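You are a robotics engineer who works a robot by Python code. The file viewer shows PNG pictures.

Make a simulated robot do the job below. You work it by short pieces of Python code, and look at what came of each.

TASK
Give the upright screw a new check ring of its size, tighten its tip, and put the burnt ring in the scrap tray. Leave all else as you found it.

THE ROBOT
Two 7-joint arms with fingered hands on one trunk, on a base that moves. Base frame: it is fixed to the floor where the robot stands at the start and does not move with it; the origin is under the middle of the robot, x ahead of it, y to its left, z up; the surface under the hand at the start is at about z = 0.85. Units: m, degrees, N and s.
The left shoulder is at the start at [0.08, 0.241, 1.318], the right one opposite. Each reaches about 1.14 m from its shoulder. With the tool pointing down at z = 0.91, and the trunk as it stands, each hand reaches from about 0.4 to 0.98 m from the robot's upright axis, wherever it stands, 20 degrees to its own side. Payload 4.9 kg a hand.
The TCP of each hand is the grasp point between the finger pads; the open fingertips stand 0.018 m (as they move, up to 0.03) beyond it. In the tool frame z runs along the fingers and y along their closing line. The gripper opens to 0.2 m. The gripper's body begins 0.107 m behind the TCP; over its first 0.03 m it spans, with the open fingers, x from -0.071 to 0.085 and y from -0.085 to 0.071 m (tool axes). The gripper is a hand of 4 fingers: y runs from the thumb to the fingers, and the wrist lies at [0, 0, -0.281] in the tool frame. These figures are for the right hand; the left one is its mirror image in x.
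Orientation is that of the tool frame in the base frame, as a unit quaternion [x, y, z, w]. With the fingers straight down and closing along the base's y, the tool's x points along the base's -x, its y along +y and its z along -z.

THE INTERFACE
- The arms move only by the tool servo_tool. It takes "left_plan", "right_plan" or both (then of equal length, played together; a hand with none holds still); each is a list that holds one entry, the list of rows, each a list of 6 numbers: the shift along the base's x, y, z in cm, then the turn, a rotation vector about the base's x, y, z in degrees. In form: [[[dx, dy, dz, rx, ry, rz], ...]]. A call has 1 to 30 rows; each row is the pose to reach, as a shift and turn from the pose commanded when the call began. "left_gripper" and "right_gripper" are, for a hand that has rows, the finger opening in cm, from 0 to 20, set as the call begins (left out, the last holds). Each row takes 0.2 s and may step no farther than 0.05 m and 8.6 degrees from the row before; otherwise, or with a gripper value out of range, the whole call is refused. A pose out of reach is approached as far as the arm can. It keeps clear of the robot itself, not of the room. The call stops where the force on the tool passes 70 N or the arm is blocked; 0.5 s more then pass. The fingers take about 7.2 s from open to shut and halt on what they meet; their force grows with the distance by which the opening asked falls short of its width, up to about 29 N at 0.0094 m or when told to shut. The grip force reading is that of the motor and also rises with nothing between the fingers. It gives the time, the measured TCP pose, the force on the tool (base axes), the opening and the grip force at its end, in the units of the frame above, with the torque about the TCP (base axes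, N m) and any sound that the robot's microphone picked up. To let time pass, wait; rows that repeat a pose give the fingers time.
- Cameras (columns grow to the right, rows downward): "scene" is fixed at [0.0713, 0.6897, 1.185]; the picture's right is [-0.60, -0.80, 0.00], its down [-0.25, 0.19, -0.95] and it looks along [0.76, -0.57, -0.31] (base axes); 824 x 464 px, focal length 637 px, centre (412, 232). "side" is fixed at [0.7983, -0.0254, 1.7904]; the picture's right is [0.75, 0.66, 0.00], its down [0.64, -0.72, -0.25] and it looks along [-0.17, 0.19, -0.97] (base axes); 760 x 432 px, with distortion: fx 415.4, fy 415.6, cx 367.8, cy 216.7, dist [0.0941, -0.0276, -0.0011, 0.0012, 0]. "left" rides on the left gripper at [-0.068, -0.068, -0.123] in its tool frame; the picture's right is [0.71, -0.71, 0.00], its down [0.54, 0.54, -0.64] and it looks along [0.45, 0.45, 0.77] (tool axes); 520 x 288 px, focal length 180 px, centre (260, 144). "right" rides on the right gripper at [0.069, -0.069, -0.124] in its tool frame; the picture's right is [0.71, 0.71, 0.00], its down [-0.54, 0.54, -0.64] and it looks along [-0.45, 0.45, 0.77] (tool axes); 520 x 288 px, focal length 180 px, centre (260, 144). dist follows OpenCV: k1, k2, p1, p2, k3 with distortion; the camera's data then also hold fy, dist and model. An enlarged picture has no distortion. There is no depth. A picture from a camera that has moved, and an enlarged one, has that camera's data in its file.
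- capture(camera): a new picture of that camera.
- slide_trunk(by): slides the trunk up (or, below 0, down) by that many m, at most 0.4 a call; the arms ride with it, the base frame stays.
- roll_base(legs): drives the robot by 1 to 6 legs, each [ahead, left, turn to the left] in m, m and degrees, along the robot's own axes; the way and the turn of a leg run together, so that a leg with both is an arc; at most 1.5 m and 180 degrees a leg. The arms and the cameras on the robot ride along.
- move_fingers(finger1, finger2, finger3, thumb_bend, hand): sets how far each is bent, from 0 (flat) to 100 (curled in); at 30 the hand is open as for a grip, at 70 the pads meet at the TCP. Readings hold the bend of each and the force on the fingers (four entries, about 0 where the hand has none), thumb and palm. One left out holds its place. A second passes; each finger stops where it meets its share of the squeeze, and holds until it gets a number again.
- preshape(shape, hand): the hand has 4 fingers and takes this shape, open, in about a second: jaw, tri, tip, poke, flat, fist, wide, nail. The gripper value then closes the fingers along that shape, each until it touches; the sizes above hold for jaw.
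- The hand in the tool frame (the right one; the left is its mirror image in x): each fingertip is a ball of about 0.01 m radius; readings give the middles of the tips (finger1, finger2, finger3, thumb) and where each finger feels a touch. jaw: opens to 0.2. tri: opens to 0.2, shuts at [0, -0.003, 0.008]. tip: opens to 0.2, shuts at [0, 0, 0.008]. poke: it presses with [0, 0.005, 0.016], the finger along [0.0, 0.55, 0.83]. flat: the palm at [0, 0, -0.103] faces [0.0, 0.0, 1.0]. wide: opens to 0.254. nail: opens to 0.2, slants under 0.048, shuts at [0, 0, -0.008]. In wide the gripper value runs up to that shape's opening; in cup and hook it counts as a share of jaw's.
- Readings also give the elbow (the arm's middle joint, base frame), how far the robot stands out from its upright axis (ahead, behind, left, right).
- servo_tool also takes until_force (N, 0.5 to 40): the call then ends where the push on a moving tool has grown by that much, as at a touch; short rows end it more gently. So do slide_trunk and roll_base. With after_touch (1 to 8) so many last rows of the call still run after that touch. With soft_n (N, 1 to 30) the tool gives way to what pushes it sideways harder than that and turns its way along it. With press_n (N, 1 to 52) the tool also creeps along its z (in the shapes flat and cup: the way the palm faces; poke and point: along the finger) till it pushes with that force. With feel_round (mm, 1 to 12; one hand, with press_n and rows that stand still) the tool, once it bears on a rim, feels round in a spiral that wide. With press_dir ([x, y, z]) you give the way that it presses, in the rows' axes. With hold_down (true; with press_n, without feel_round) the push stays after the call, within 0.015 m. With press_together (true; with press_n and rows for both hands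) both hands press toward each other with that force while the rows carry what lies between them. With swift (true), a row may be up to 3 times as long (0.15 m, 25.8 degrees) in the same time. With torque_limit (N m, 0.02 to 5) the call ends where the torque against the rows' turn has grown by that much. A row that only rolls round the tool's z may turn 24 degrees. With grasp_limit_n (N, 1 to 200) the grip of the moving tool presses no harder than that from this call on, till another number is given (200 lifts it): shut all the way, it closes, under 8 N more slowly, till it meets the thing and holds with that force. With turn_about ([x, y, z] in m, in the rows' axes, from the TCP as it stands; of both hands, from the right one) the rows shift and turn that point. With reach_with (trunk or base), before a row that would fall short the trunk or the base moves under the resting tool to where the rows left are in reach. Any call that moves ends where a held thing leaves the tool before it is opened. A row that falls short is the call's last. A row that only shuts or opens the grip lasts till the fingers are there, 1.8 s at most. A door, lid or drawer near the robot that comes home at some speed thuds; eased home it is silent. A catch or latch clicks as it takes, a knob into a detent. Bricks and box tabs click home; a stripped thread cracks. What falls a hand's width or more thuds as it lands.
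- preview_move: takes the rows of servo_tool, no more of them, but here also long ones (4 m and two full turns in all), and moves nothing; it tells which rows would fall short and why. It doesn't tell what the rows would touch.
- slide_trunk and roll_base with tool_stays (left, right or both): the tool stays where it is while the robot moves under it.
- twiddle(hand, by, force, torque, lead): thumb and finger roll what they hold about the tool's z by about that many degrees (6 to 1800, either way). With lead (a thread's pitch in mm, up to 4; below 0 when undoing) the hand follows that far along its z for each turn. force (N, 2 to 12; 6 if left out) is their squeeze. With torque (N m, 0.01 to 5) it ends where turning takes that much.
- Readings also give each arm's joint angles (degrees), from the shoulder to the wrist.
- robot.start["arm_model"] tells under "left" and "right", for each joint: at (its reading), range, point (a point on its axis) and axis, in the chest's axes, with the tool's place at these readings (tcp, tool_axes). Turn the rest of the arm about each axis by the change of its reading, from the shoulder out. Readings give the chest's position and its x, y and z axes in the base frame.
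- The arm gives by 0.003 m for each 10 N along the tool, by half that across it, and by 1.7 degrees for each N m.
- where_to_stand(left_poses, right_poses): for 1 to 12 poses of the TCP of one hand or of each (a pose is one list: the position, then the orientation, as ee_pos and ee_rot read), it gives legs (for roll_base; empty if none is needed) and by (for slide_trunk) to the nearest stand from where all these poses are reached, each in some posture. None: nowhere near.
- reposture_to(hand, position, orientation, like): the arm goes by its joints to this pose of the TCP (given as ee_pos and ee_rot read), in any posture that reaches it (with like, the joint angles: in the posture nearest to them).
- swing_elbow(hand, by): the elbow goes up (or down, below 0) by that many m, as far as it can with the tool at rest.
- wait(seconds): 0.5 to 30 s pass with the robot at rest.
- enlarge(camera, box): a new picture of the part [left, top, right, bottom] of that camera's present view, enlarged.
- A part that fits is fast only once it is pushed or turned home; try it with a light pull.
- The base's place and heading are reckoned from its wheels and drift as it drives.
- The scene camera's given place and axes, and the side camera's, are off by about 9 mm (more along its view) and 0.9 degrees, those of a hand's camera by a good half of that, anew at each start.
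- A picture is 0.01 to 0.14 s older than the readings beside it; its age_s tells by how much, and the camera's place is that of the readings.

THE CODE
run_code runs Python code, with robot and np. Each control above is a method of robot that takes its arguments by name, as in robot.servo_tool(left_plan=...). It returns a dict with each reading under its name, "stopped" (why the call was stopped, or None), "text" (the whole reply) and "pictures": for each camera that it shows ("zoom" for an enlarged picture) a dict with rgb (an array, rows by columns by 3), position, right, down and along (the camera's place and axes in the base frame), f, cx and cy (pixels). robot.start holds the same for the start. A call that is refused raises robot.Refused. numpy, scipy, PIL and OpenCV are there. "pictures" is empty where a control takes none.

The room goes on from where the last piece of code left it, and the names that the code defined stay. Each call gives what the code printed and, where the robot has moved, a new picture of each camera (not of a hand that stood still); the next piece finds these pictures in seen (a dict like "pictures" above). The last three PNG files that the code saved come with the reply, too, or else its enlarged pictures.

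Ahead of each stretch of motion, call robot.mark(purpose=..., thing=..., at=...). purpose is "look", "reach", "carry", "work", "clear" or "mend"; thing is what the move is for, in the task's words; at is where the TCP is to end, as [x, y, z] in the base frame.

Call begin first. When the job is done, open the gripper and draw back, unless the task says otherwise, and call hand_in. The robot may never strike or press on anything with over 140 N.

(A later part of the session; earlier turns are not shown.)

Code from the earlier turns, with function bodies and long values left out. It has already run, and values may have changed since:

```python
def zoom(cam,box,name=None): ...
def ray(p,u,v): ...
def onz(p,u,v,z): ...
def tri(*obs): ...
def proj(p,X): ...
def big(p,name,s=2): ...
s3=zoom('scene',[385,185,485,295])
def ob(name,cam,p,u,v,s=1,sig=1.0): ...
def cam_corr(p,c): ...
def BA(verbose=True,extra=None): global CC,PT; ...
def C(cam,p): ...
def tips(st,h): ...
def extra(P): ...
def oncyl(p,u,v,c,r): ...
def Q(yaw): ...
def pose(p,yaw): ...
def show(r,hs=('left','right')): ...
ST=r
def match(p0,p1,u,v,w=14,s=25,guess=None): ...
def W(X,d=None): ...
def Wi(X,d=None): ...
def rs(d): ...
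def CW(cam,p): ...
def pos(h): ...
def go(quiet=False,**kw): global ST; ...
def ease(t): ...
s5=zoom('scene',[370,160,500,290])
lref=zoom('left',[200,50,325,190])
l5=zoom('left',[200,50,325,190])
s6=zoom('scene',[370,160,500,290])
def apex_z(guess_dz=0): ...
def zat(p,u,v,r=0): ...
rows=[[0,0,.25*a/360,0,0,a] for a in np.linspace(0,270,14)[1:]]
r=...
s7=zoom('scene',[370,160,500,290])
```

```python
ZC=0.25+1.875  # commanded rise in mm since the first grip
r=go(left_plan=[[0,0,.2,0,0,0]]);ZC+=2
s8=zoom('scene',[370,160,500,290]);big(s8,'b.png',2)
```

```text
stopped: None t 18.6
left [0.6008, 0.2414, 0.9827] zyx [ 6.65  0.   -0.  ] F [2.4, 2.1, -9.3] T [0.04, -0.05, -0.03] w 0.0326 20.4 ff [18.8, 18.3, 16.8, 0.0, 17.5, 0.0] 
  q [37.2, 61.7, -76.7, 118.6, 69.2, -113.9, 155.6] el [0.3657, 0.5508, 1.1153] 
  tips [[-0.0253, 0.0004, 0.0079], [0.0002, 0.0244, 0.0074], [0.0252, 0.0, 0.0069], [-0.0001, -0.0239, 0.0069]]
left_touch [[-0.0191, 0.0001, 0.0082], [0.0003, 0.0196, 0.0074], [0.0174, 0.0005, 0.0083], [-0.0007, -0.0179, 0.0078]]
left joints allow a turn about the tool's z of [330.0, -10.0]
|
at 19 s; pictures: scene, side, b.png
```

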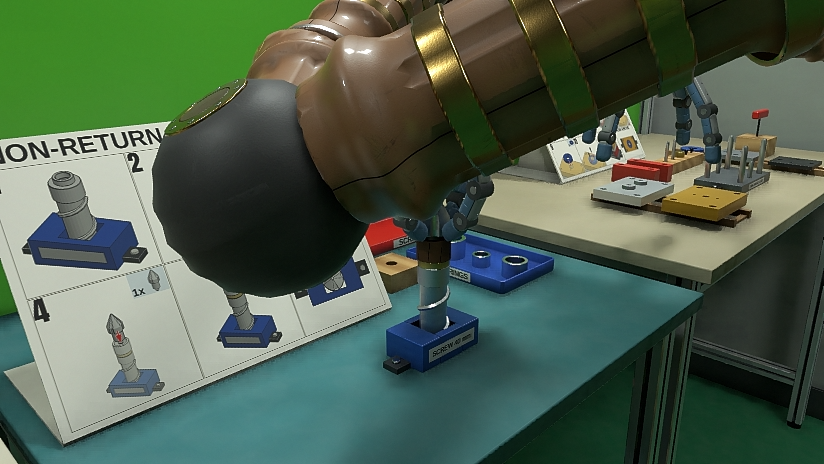

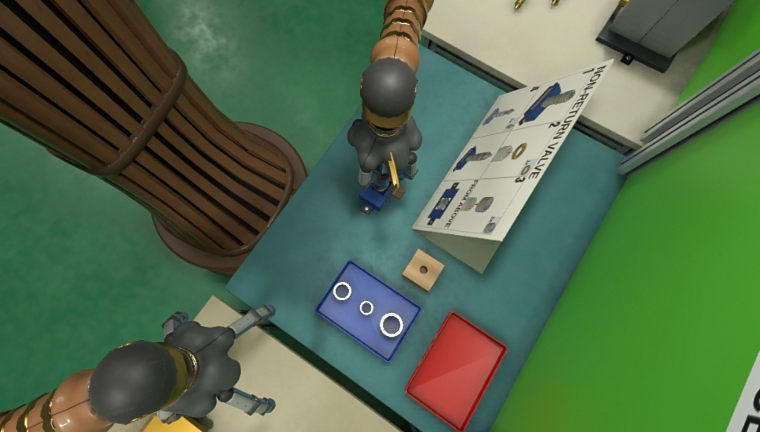

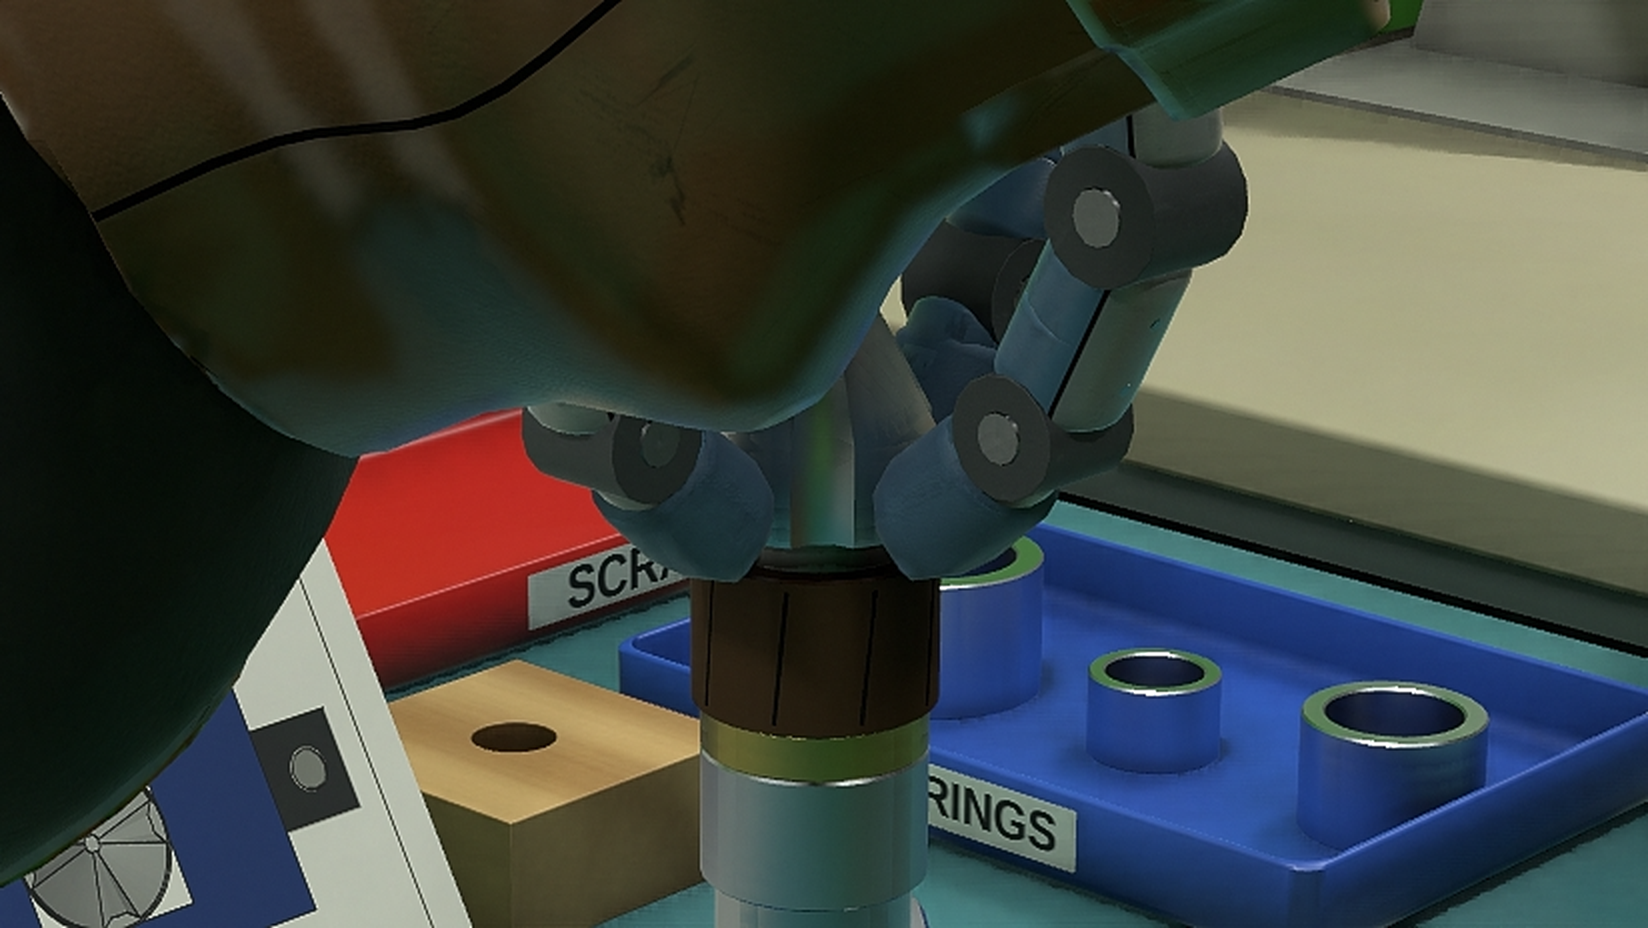

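```python
TURN=315;PITCH=1.8
def undo_stroke(ang=315):
    global ZC,TURN
    dz=(PITCH*TURN/360-ZC)/10
    go(True,left_plan=[[0,0,dz*k,0,0,0] for k in(.4,.7,.9,1)],left_gripper=4.8);ZC+=dz*10
    print('open',ST['left_grip_width'],ST['left_finger forces'])
    assert max(ST['left_finger forces'])<1
    go(True,left_plan=[[0,0,0,0,0,-a] for a in np.linspace(0,ang,15)[1:]])
    p=zoom('scene',[370,160,500,290]);big(p,'a.png',2)
    go(left_plan=[[0]*6],left_gripper=2.6)
    rows=[[0,0,(PITCH*a/360+2.5*(a/ang)**2)/10,0,0,a] for a in np.linspace(0,ang,16)[1:]]
    r=go(left_plan=rows,torque_limit=0.8);ZC+=rows[-1][2]*10;TURN+=ang
    p=zoom('scene',[370,160,500,290]);big(p,'b.png',2)
undo_stroke()
print(ZC,TURN)
```

```text
open 0.0474 [0.0, 0.1, 0.0, 0.1, 0.1, 0.0]
stopped: None t 24.4
left [0.6014, 0.2418, 0.9825] zyx [51.95 -0.21  0.1 ] F [1.3, -0.4, 0.5] T [-0.01, -0.08, -0.04] w 0.0324 19.5 ff [14.8, 12.6, 11.7, 0.0, 15.8, 0.0] 
  q [39.1, 86.9, -95.1, 118.8, 84.3, -87.1, -152.7] el [0.3855, 0.5954, 1.289] 
  tips [[-0.0274, 0.0004, 0.0081], [0.0002, 0.0257, 0.0085], [0.0239, -0.0007, 0.0069], [0.0006, -0.0254, 0.0082]]
left_mean force [0.55, -0.2, 0.42]
left_touch [[-0.0209, -0.0002, 0.0079], [-0.0004, 0.0191, 0.0077], [0.0169, -0.0004, 0.0067], [-0.0019, -0.0188, 0.0074]]
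right_mean force [-0.33, 0.05, 0.17]
left joints allow a turn about the tool's z of [10.0, -330.0]
| 
stopped: None t 27.9
left [0.5988, 0.2431, 0.9829] zyx [ 7.22  0.   -0.  ] F [-1.9, 1.6, -9.0] T [0.05, -0.03, -0.02] w 0.0326 20.7 ff [20.4, 17.8, 15.0, 0.0, 18.9, 0.0] 
  q [38.8, 68.7, -82.3, 118.9, 74.1, -106.5, 158.7] el [0.3704, 0.5724, 1.1593] 
  tips [[-0.0274, 0.0004, 0.0081], [-0.0003, 0.0268, 0.0066], [0.0239, -0.0007, 0.0069], [0.0006, -0.0254, 0.0082]]
left_touch [[-0.0208, 0.0008, 0.0076], [-0.0026, 0.0192, 0.007], [0.0176, 0.0005, 0.0074], [-0.0016, -0.0191, 0.0074]]
left joints allow a turn about the tool's z of [330.0, -10.0]
| 
5.65 630
at 28 s; pictures: scene, side, a.png, b.png
```

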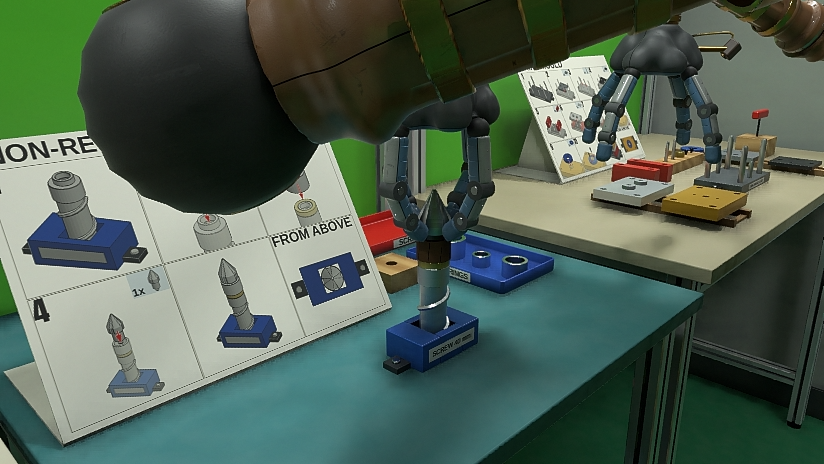

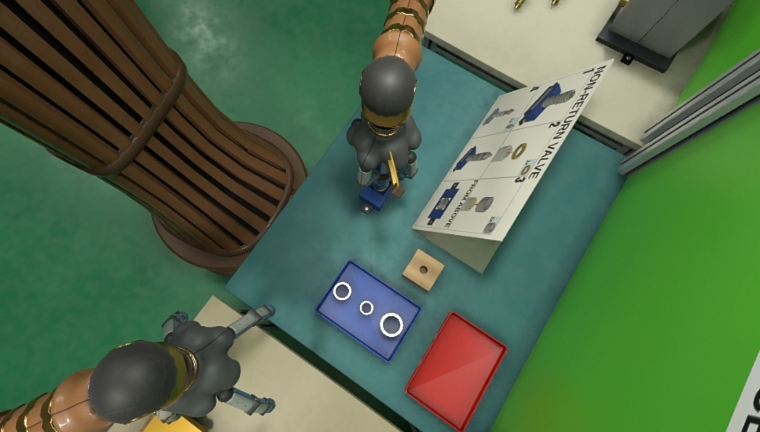

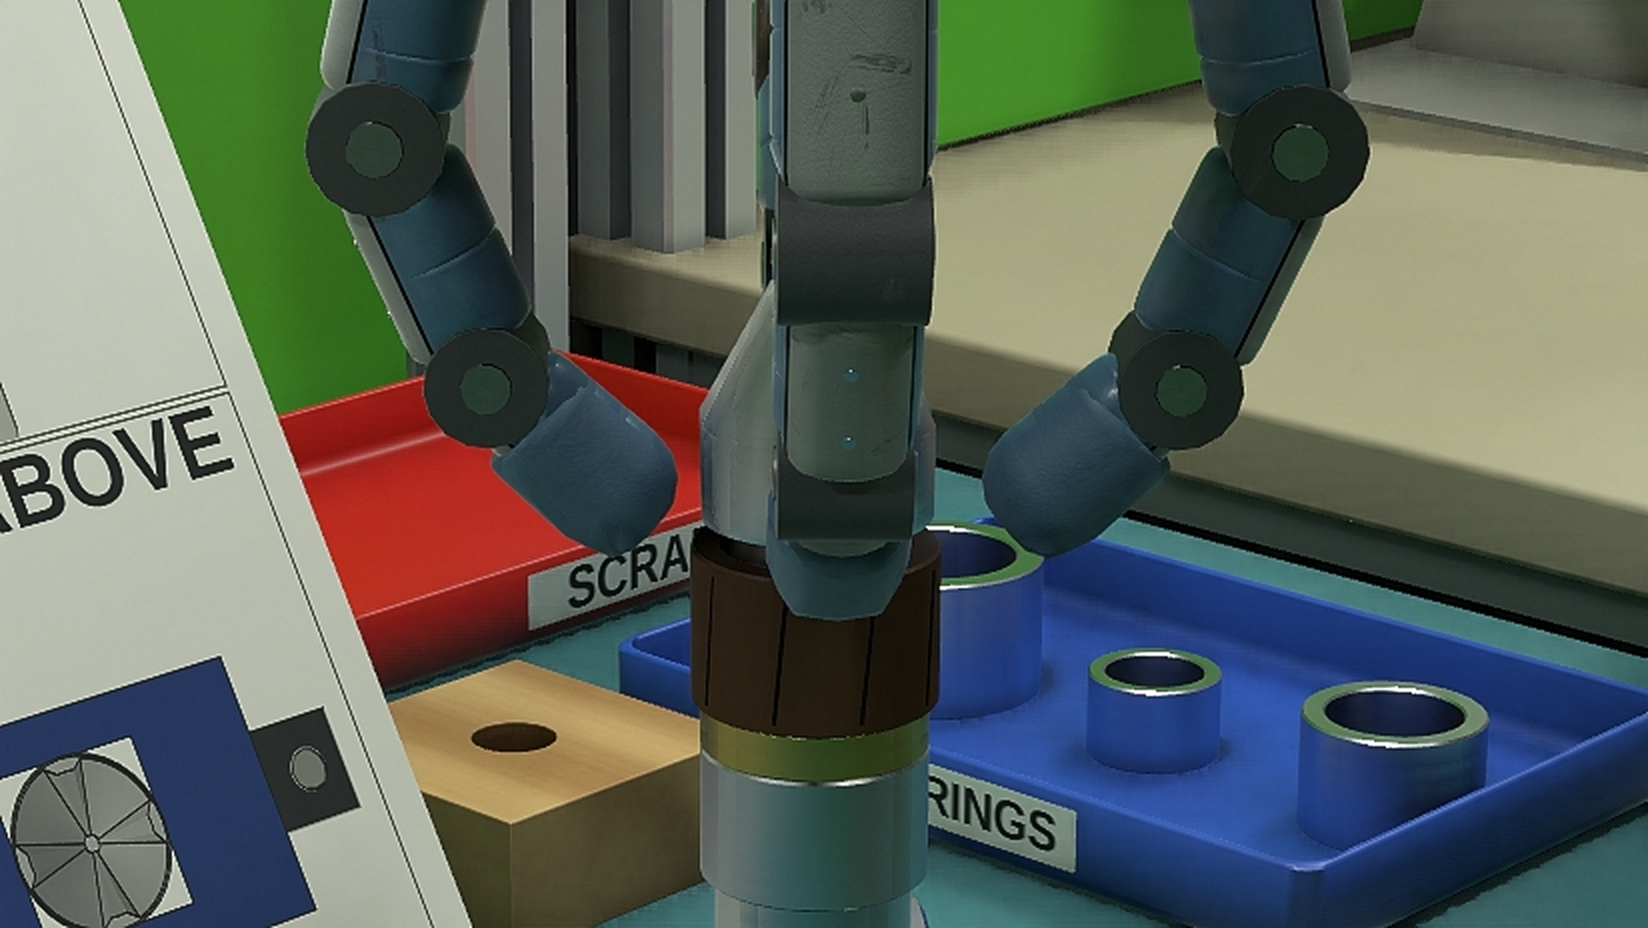

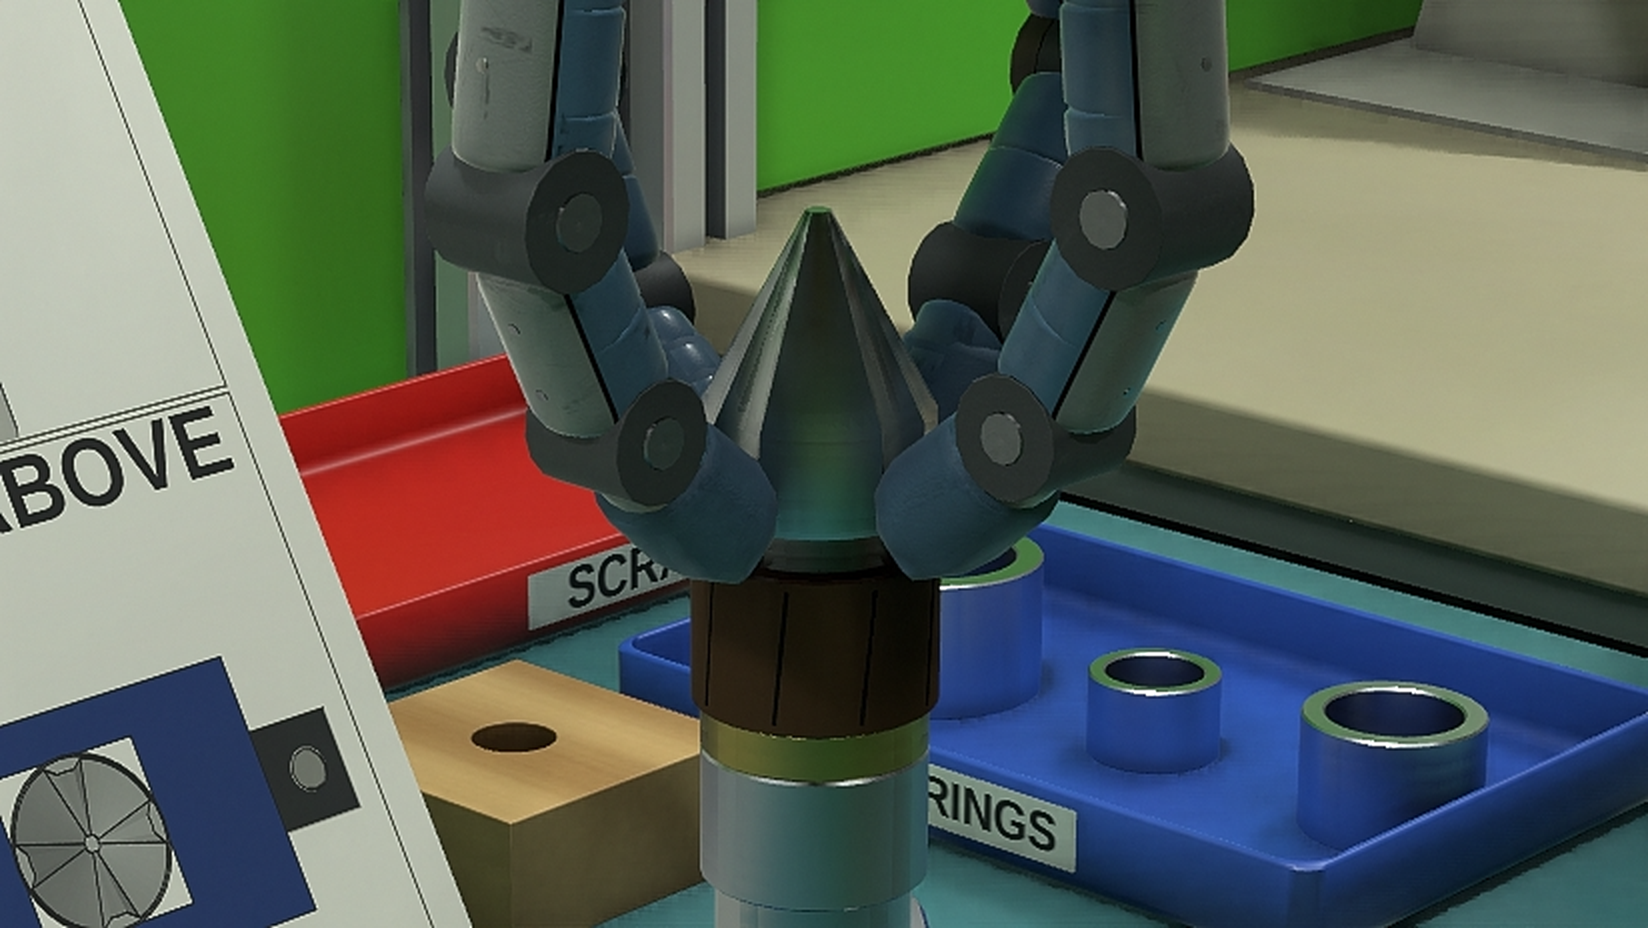

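```python
AXL=np.array([0.602,0.243])
def undo_stroke(ang=315):
    global ZC,TURN
    go(True,left_plan=[[0,0,-.2*k,0,0,0] for k in(.4,.7,.9,1)],left_gripper=4.8)
    print('open',pos('left'),ST['left_grip_width'],ST['left_finger forces'])
    assert max(ST['left_finger forces'])<1
    d=(np.r_[AXL,0.981+PITCH*TURN/360000]-pos('left'))*100*.8;print('corr',d)
    go(True,left_plan=[list(d*a/ang)+[0,0,-a] for a in np.linspace(0,ang,15)[1:]])
    p=zoom('scene',[370,160,500,290]);big(p,'a.png',2)
    go(left_plan=[[0]*6],left_gripper=2.6)
    rows=[[0,0,(PITCH*a/360+2.5*(a/ang)**2)/10,0,0,a] for a in np.linspace(0,ang,16)[1:]]
    r=go(left_plan=rows,torque_limit=0.8);TURN+=ang
    p=zoom('scene',[370,160,500,290]);big(p,'b.png',2)
undo_stroke()
```

```text
open [0.602  0.2418 0.9857] 0.049 [0.0, 0.1, 0.0, 0.0, 0.0, 0.0]
corr [ 0.     0.096 -0.124]
stopped: None t 35.3
left [0.601, 0.2445, 0.9835] zyx [51.85 -0.05  0.15] F [2.1, -1.5, -0.4] T [-0.03, 0.03, 0.01] w 0.0409 28.8 ff [20.9, 21.6, 21.0, 0.0, 23.8, 0.0] 
  q [39.2, 88.7, -96.2, 118.8, 85.4, -85.3, -152.9] el [0.3844, 0.5993, 1.3036] 
  tips [[-0.0246, -0.0005, 0.0051], [-0.0003, 0.0227, 0.005], [0.0251, -0.0004, 0.0054], [-0.0001, -0.0263, 0.0056]]
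left_mean force [1.08, -0.76, 0.13]
left_touch [[-0.0185, -0.0006, 0.0051], [0.0004, 0.0172, 0.0048], [0.0177, -0.0001, 0.0054], [0.0001, -0.0204, 0.0059]]
right_mean force [-0.06, 0.02, 0.14]
left joints allow a turn about the tool's z of [10.0, -330.0]
| 
stopped: None t 38.8
left [0.6015, 0.2448, 0.9866] zyx [7.57 0.02 0.23] F [1.8, 1.1, -3.5] T [0.04, -0.06, -0.04] w 0.041 28.6 ff [23.4, 22.6, 20.9, 0.0, 23.6, 0.0] 
  q [39.5, 75.9, -87.2, 118.7, 78.4, -99.3, 160.9] el [0.3786, 0.5903, 1.2099] 
  tips [[-0.0246, -0.0005, 0.0051], [-0.0003, 0.0227, 0.005], [0.0237, 0.0002, 0.005], [-0.0001, -0.0263, 0.0056]]
left_touch [[-0.0187, 0.0, 0.005], [0.0002, 0.0163, 0.0054], [0.0186, -0.0003, 0.0054], [0.0006, -0.0193, 0.0061]]
left joints allow a turn about the tool's z of [330.0, -10.0]
|
at 39 s; pictures: scene, left, side, a.png, b.png
```

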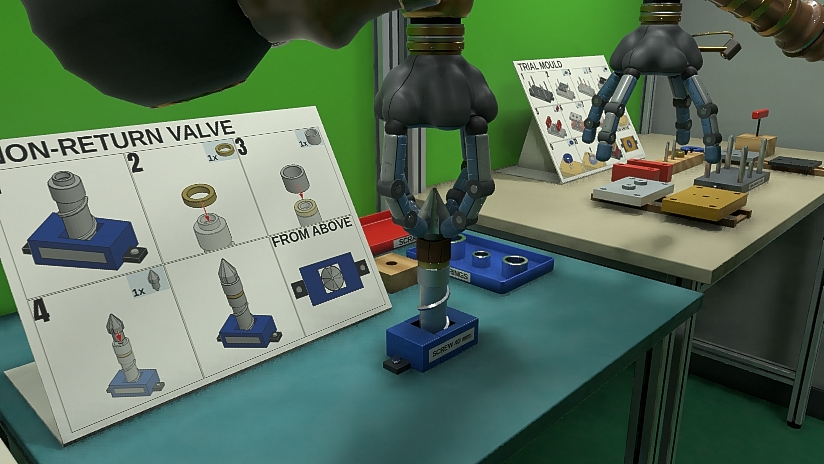

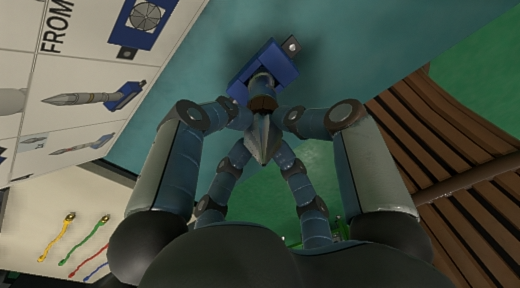

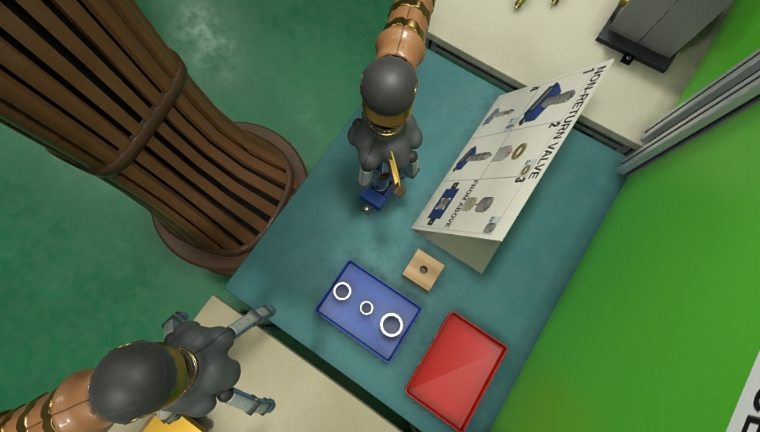

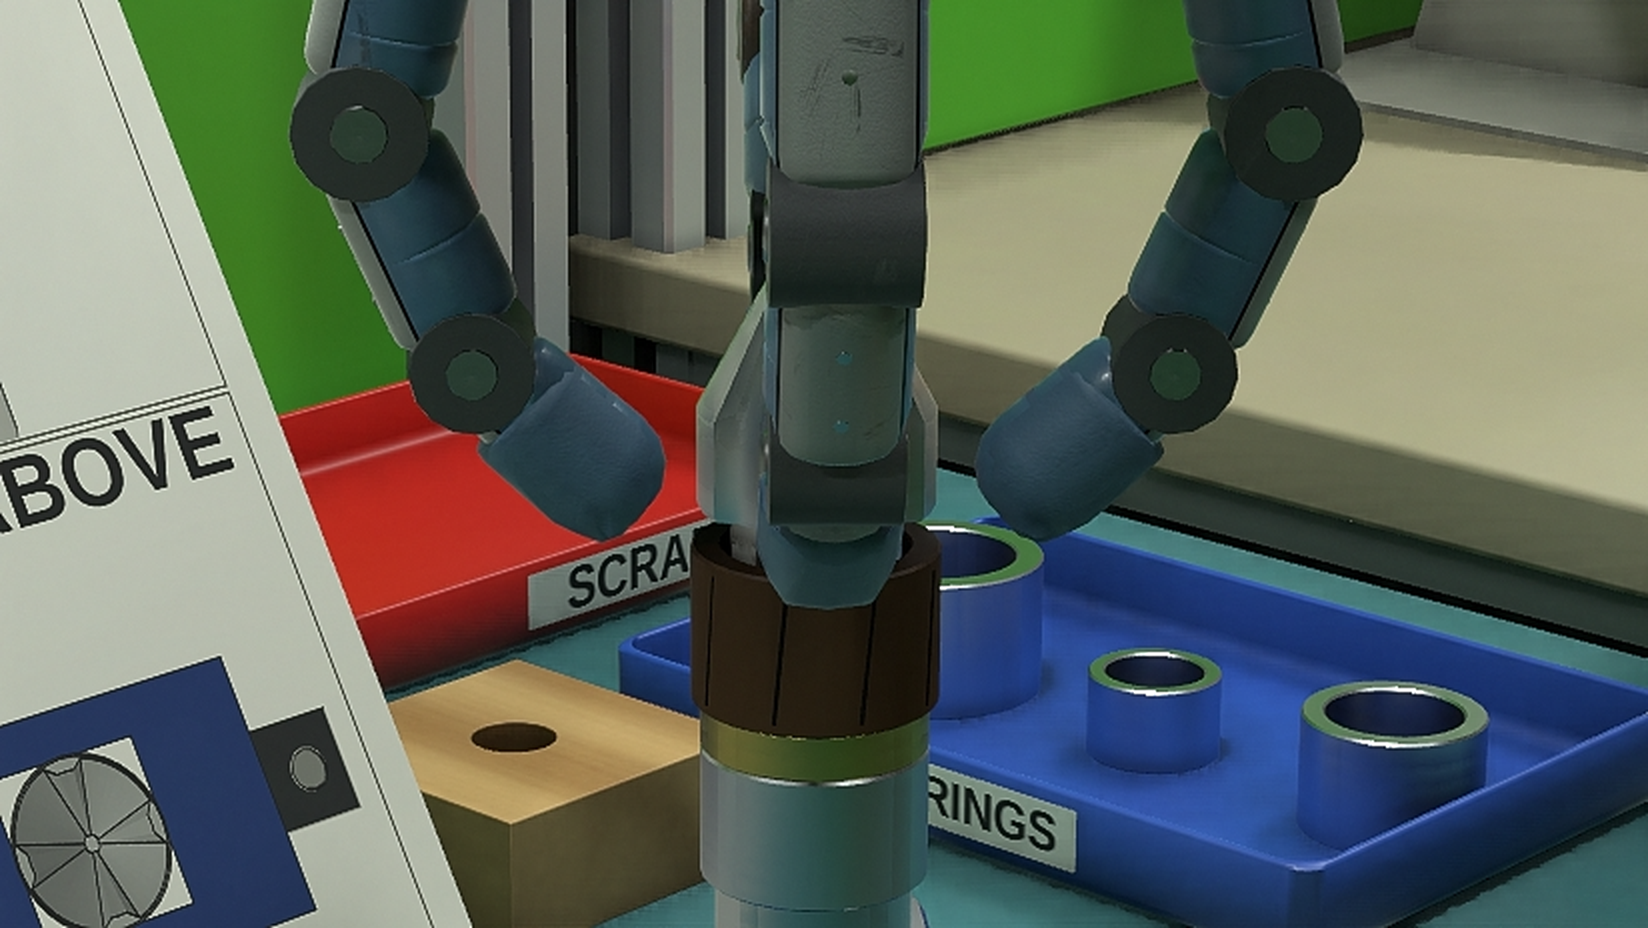

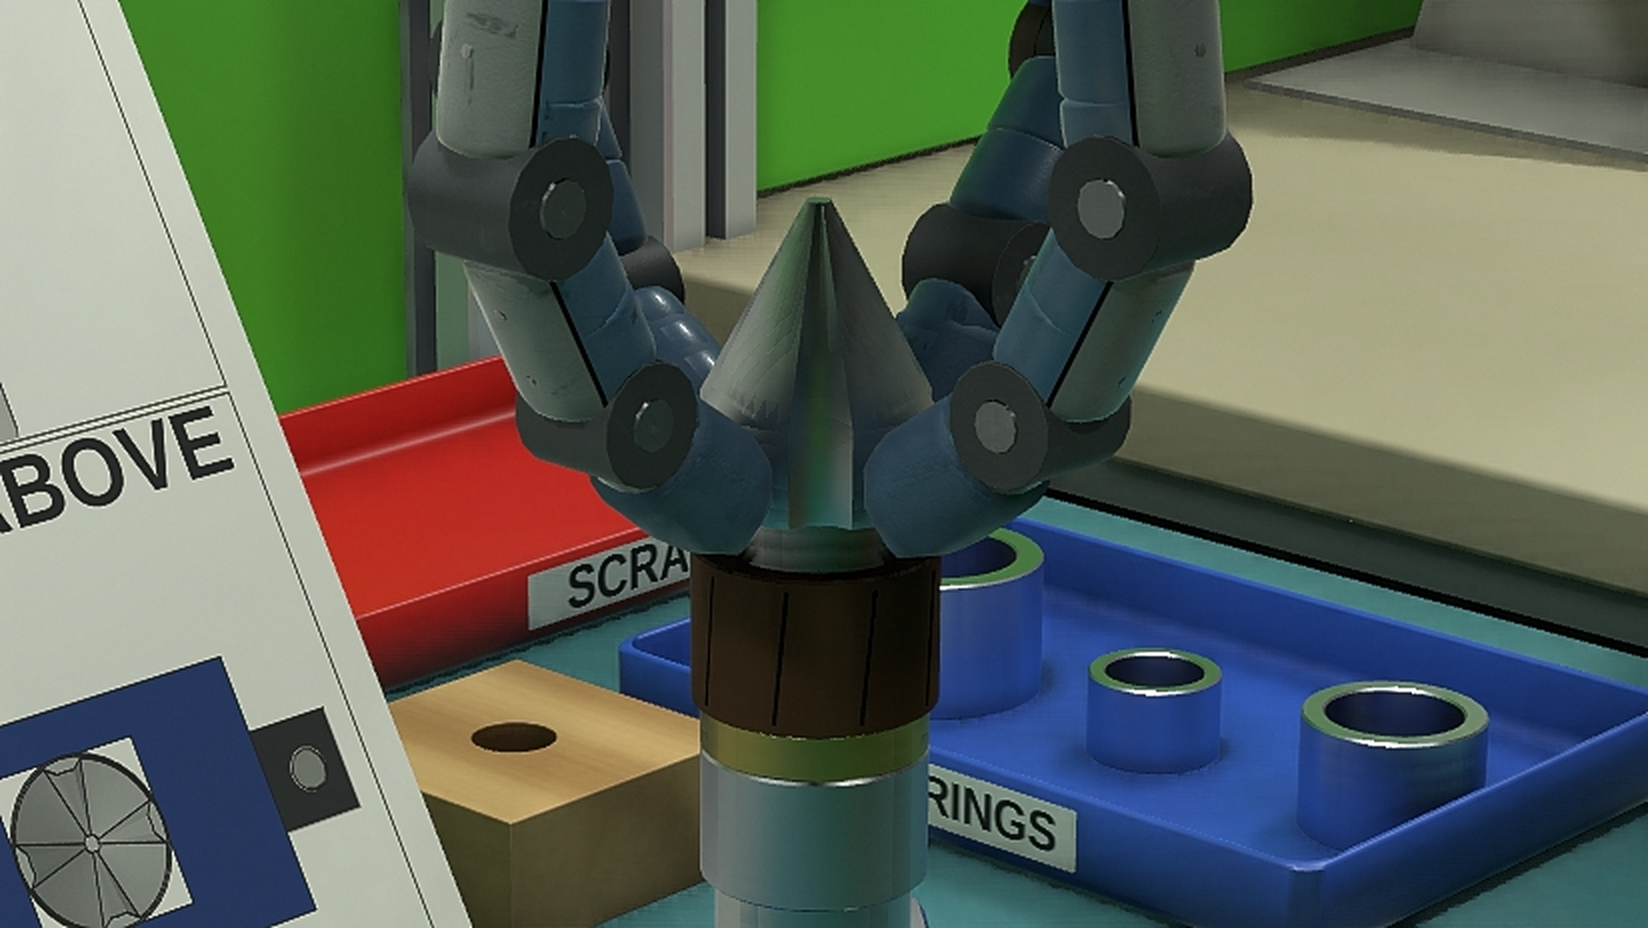

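```python
OUT=dict(ST);lout=zoom('left',[200,50,325,190]);sout=zoom('scene',[370,160,500,290])
r=go(left_plan=[[0,0,.1*i,0,0,0] for i in (1,2,3)],until_force=6)
p=zoom('scene',[370,160,500,290]);big(p,'b.png',2)
```

```text
stopped: stopped in row 3 (left hand): the force on the tool changed by as much as was asked; the commanded pose now lies on the row's line, as far along as the tool got t 40.1
left [0.6017, 0.2449, 0.9864] zyx [ 7.11 -0.1   0.24] F [-1.3, 2.8, -0.7] T [0.04, -0.02, -0.02] w 0.041 29.2 ff [22.2, 22.5, 21.9, 0.0, 24.4, 0.0] 
  q [39.5, 75.8, -87.2, 118.6, 78.3, -99.3, 160.3] el [0.3753, 0.5904, 1.2093] 
  tips [[-0.0246, -0.0005, 0.0051], [-0.0003, 0.0227, 0.005], [0.0241, 0.0003, 0.0056], [-0.0001, -0.0263, 0.0056]]
left_touch [[-0.019, 0.0008, 0.0047], [0.0004, 0.0167, 0.0052], [0.0183, 0.0002, 0.0055], [0.0003, -0.0192, 0.0058]]
left joints allow a turn about the tool's z of [330.0, -10.0]
stopped in row 3 (left hand) the force on the tool changed by as much as was asked; the commanded pose now lies on the row's line, as far along as the tool got
|
at 40 s; pictures: scene, side, b.png
```

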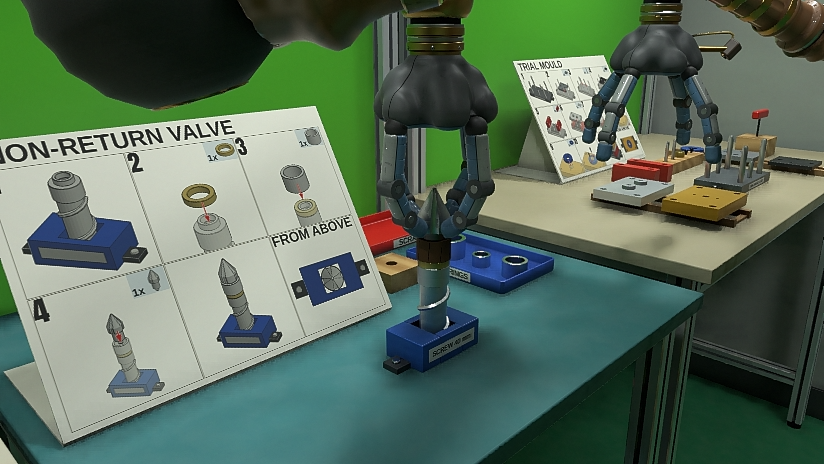

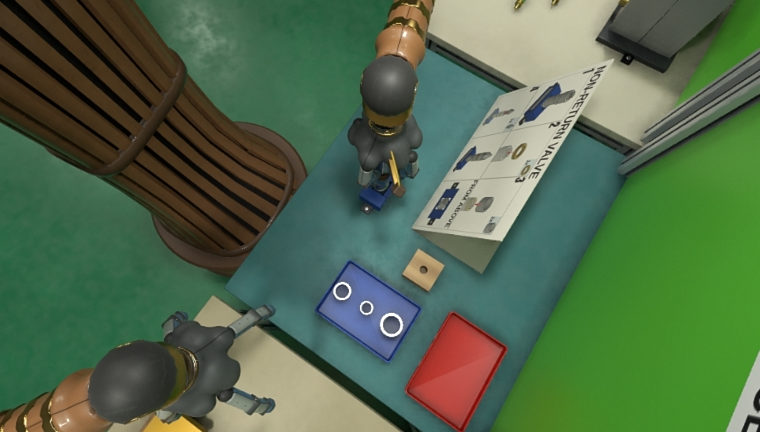

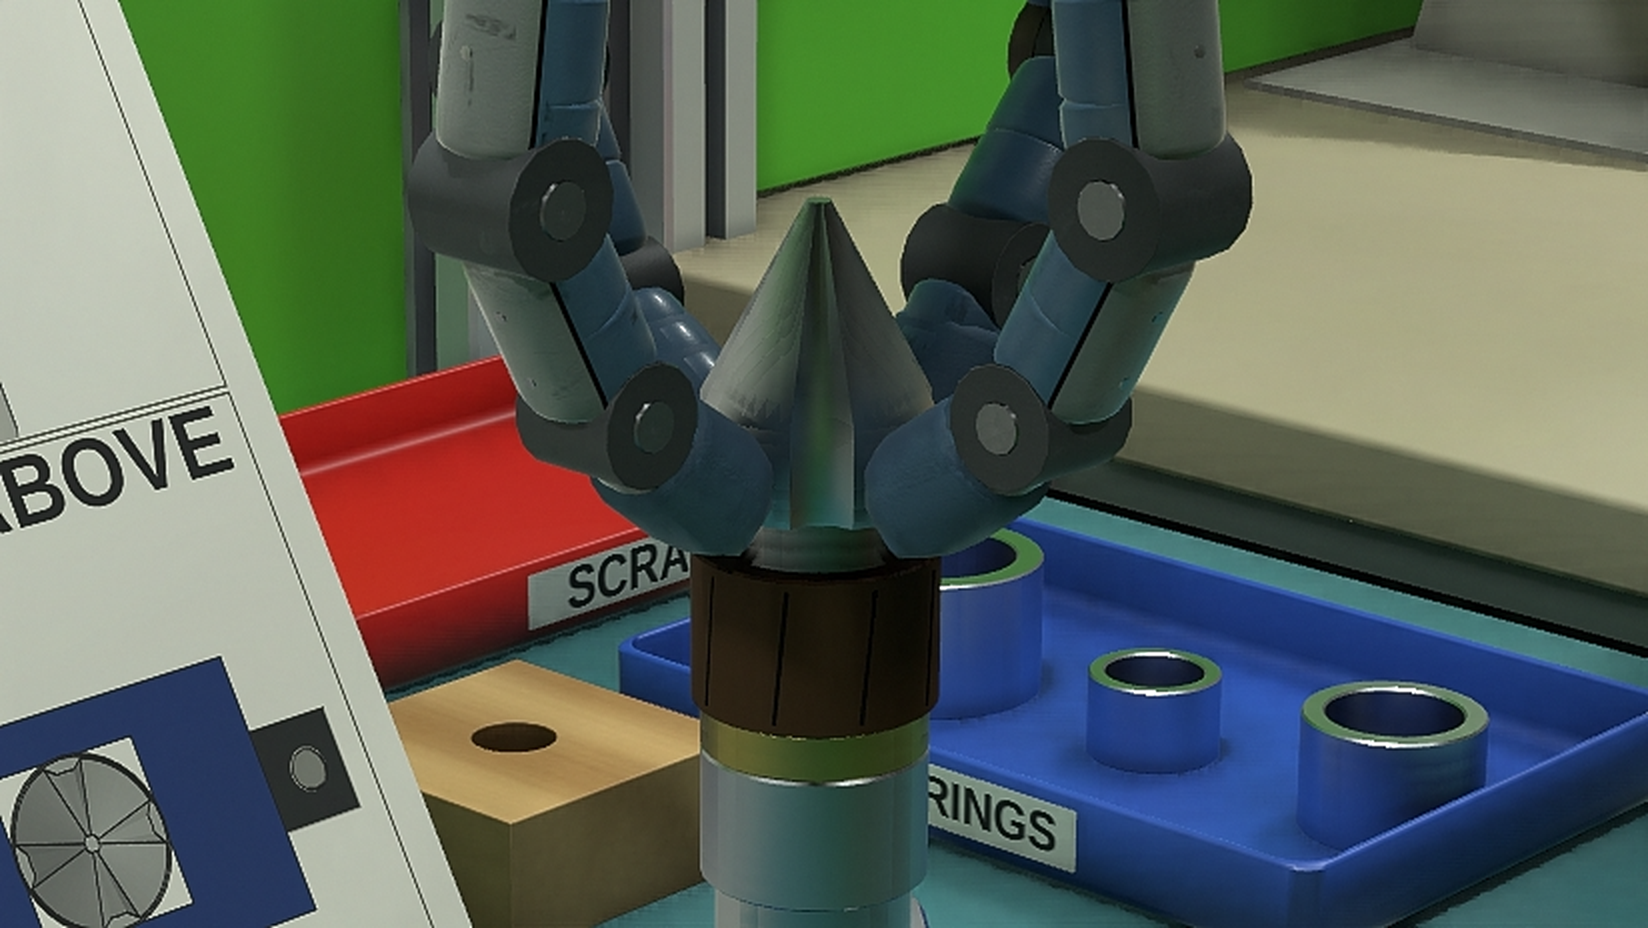

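```python
PITCH=2.0
def undo_stroke(ang=315,relax=0):
    global TURN
    go(True,left_plan=[[0,0,-relax*k,0,0,0] for k in((.4,.7,.9,1) if relax else (1,))],left_gripper=4.8)
    print('open',pos('left'),ST['left_grip_width'],ST['left_finger forces'])
    assert max(ST['left_finger forces'])<1
    d=(np.r_[AXL,0.9812+PITCH*TURN/360000]-pos('left'))*100*.7;print('corr',d)
    go(True,left_plan=[list(d*a/ang)+[0,0,-a] for a in np.linspace(0,ang,15)[1:]])
    go(left_plan=[[0]*6],left_gripper=2.6)
    rows=[[0,0,(PITCH*a/360+3.2*(a/ang)**2)/10,0,0,a] for a in np.linspace(0,ang,16)[1:]]
    r=go(left_plan=rows,torque_limit=0.8);TURN+=ang
    p=zoom('scene',[370,160,500,290]);big(p,'b.png',2)
undo_stroke()
```

```text
open [0.603  0.2433 0.9855] 0.0483 [0.0, 0.3, 0.0, 0.0, 0.1, 0.1]
corr [-0.07   -0.021   0.0665]
stopped: None t 46.3
left [0.6, 0.2451, 0.9864] zyx [52.1   0.15  0.57] F [-2.4, -0.3, -0.1] T [-0.02, 0.08, 0.0] w 0.0385 28.7 ff [25.2, 23.4, 25.8, 0.1, 21.6, 0.1] 
  q [38.9, 89.6, -96.3, 118.6, 86.3, -85.0, -152.7] el [0.3864, 0.5979, 1.3118] 
  tips [[-0.0256, -0.0004, 0.0082], [0.0, 0.0231, 0.0062], [0.0253, -0.0007, 0.0079], [0.0, -0.0268, 0.0064]]
left_mean force [-0.81, 0.23, 0.0]
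left_touch [[-0.0193, -0.0005, 0.0074], [-0.0011, 0.016, 0.0058], [0.0175, 0.0007, 0.008], [0.0017, -0.0209, 0.0061]]
right_mean force [0.04, -0.01, 0.17]
left joints allow a turn about the tool's z of [10.0, -330.0]
| 
stopped: None t 49.7
left [0.6011, 0.2447, 0.9883] zyx [7.34 0.13 0.22] F [1.0, 4.5, -8.6] T [0.07, -0.07, 0.01] w 0.0384 28.8 ff [26.8, 24.8, 25.3, 0.0, 19.1, 0.0] 
  q [39.5, 77.1, -87.8, 118.8, 79.3, -98.2, 161.0] el [0.3748, 0.5909, 1.2186] 
  tips [[-0.0256, -0.0004, 0.0082], [0.0, 0.0231, 0.0062], [0.024, 0.0011, 0.0079], [0.0, -0.0268, 0.0064]]
left_touch [[-0.0194, -0.0001, 0.0084], [-0.0008, 0.0172, 0.0057], [0.0181, 0.0012, 0.0083], [0.0003, -0.0201, 0.0058]]
left joints allow a turn about the tool's z of [330.0, -10.0]
|
at 50 s; pictures: scene, side, b.png
```

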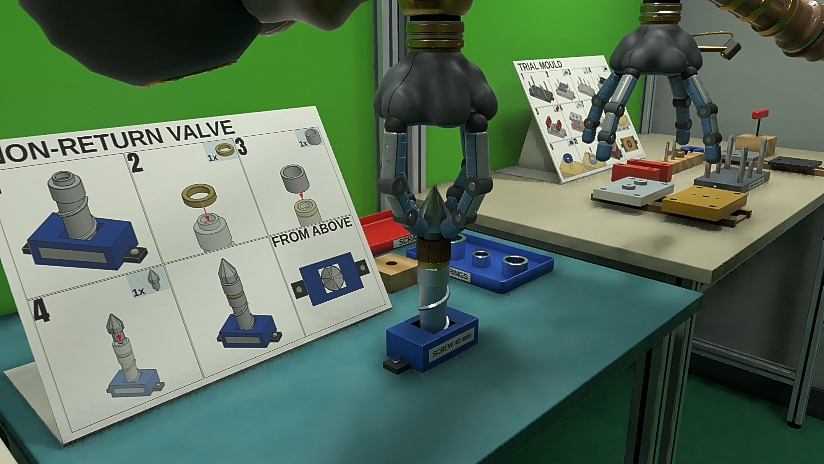

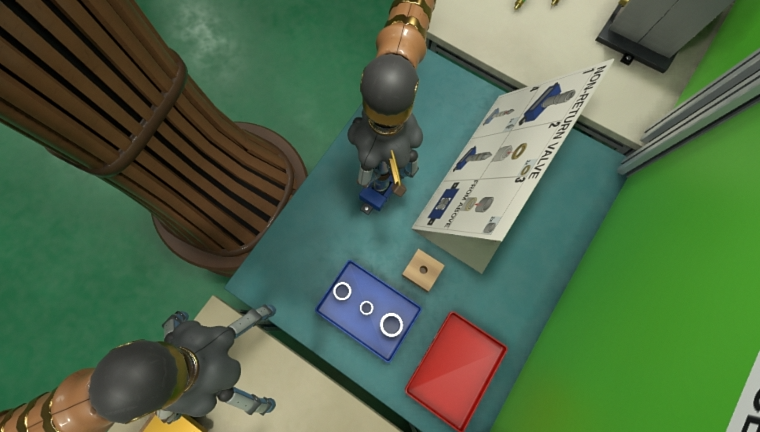

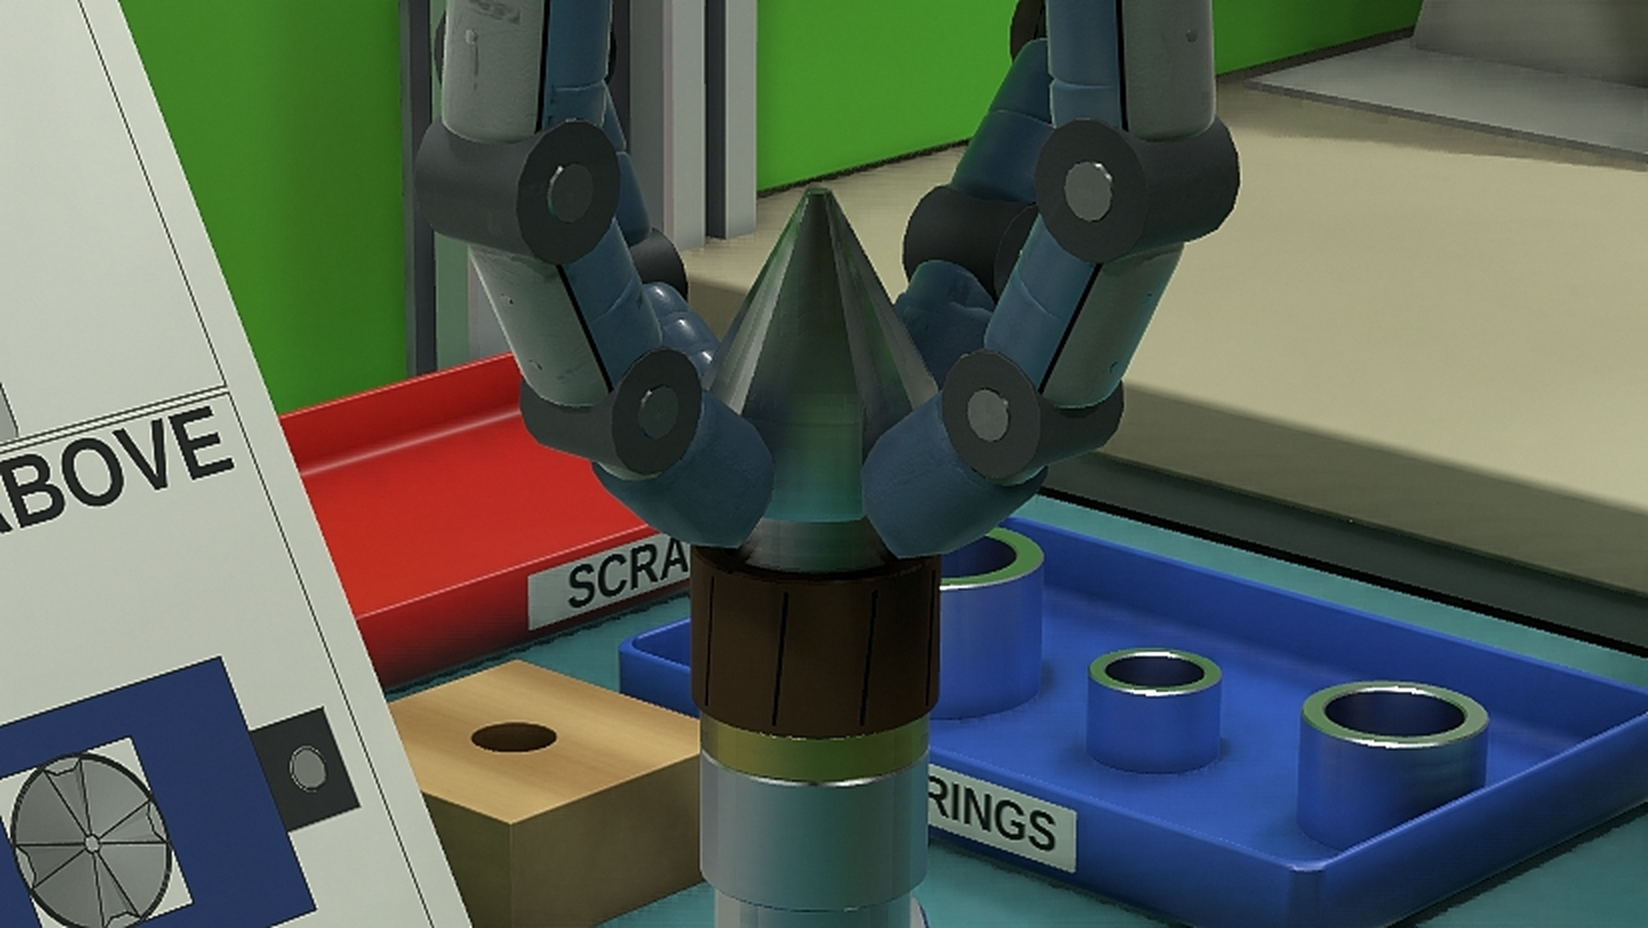

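```python
def undo_stroke(ang=315,relax=0,dxy=(0,0)):
    global TURN
    go(True,left_plan=[[0,0,-relax*k,0,0,0] for k in((.4,.7,.9,1) if relax else (1,))],left_gripper=4.8)
    print('open',pos('left'),ST['left_grip_width'],ST['left_finger forces'])
    assert max(ST['left_finger forces'])<1
    d=np.r_[dxy,(0.9812+PITCH*TURN/360000-pos('left')[2])*70];print('corr',d)
    go(True,left_plan=[list(d*a/ang)+[0,0,-a] for a in np.linspace(0,ang,15)[1:]])
    go(left_plan=[[0]*6],left_gripper=2.6)
    rows=[[0,0,(PITCH*a/360+3.2*(a/ang)**2)/10,0,0,a] for a in np.linspace(0,ang,16)[1:]]
    r=go(left_plan=rows,torque_limit=0.8);TURN+=ang
    p=zoom('scene',[370,160,500,290]);big(p,'b.png',2)
undo_stroke(relax=.28,dxy=(.1,-.13))
```

```text
open [0.6006 0.2435 0.9884] 0.0432 [0.1, 0.0, 0.0, 0.0, 0.5, 0.0]
corr [ 0.1   -0.13  -0.014]
stopped: None t 56.8
left [0.6013, 0.2429, 0.9882] zyx [51.95 -0.21  0.36] F [0.3, 2.0, 0.1] T [0.06, 0.01, -0.06] w 0.0334 21.8 ff [15.2, 14.7, 13.7, 0.1, 14.1, 0.0] 
  q [38.8, 89.6, -95.9, 118.8, 86.2, -85.2, -152.6] el [0.3856, 0.596, 1.3083] 
  tips [[-0.0252, 0.0, 0.0074], [-0.0003, 0.0251, 0.0078], [0.0253, 0.0007, 0.0086], [-0.0001, -0.0252, 0.0068]]
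left_mean force [0.37, 1.12, 0.05]
left_touch [[-0.0206, 0.0006, 0.0079], [0.0013, 0.019, 0.0085], [0.018, -0.001, 0.0082], [-0.001, -0.0185, 0.0075]]
right_mean force [-0.12, -0.04, 0.16]
left joints allow a turn about the tool's z of [10.0, -330.0]
| 
stopped: None t 60.3
left [0.6024, 0.2408, 0.9944] zyx [ 7.    0.23 -0.01] F [-0.2, 0.2, -3.4] T [0.01, -0.01, 0.0] w 0.0338 23.9 ff [22.4, 21.1, 21.0, 0.1, 21.3, 0.0] 
  q [39.3, 78.0, -87.5, 118.6, 80.6, -97.7, 160.8] el [0.3781, 0.5906, 1.2244] 
  tips [[-0.0252, 0.0, 0.0074], [-0.0003, 0.0251, 0.0078], [0.024, 0.0005, 0.0069], [-0.0001, -0.0252, 0.0068]]
left_touch [[-0.019, 0.0012, 0.008], [0.0008, 0.019, 0.0078], [0.0175, -0.0004, 0.0073], [-0.0009, -0.0187, 0.0069]]
left joints allow a turn about the tool's z of [330.0, -10.0]
|
at 60 s; pictures: scene, left, side, b.png
```

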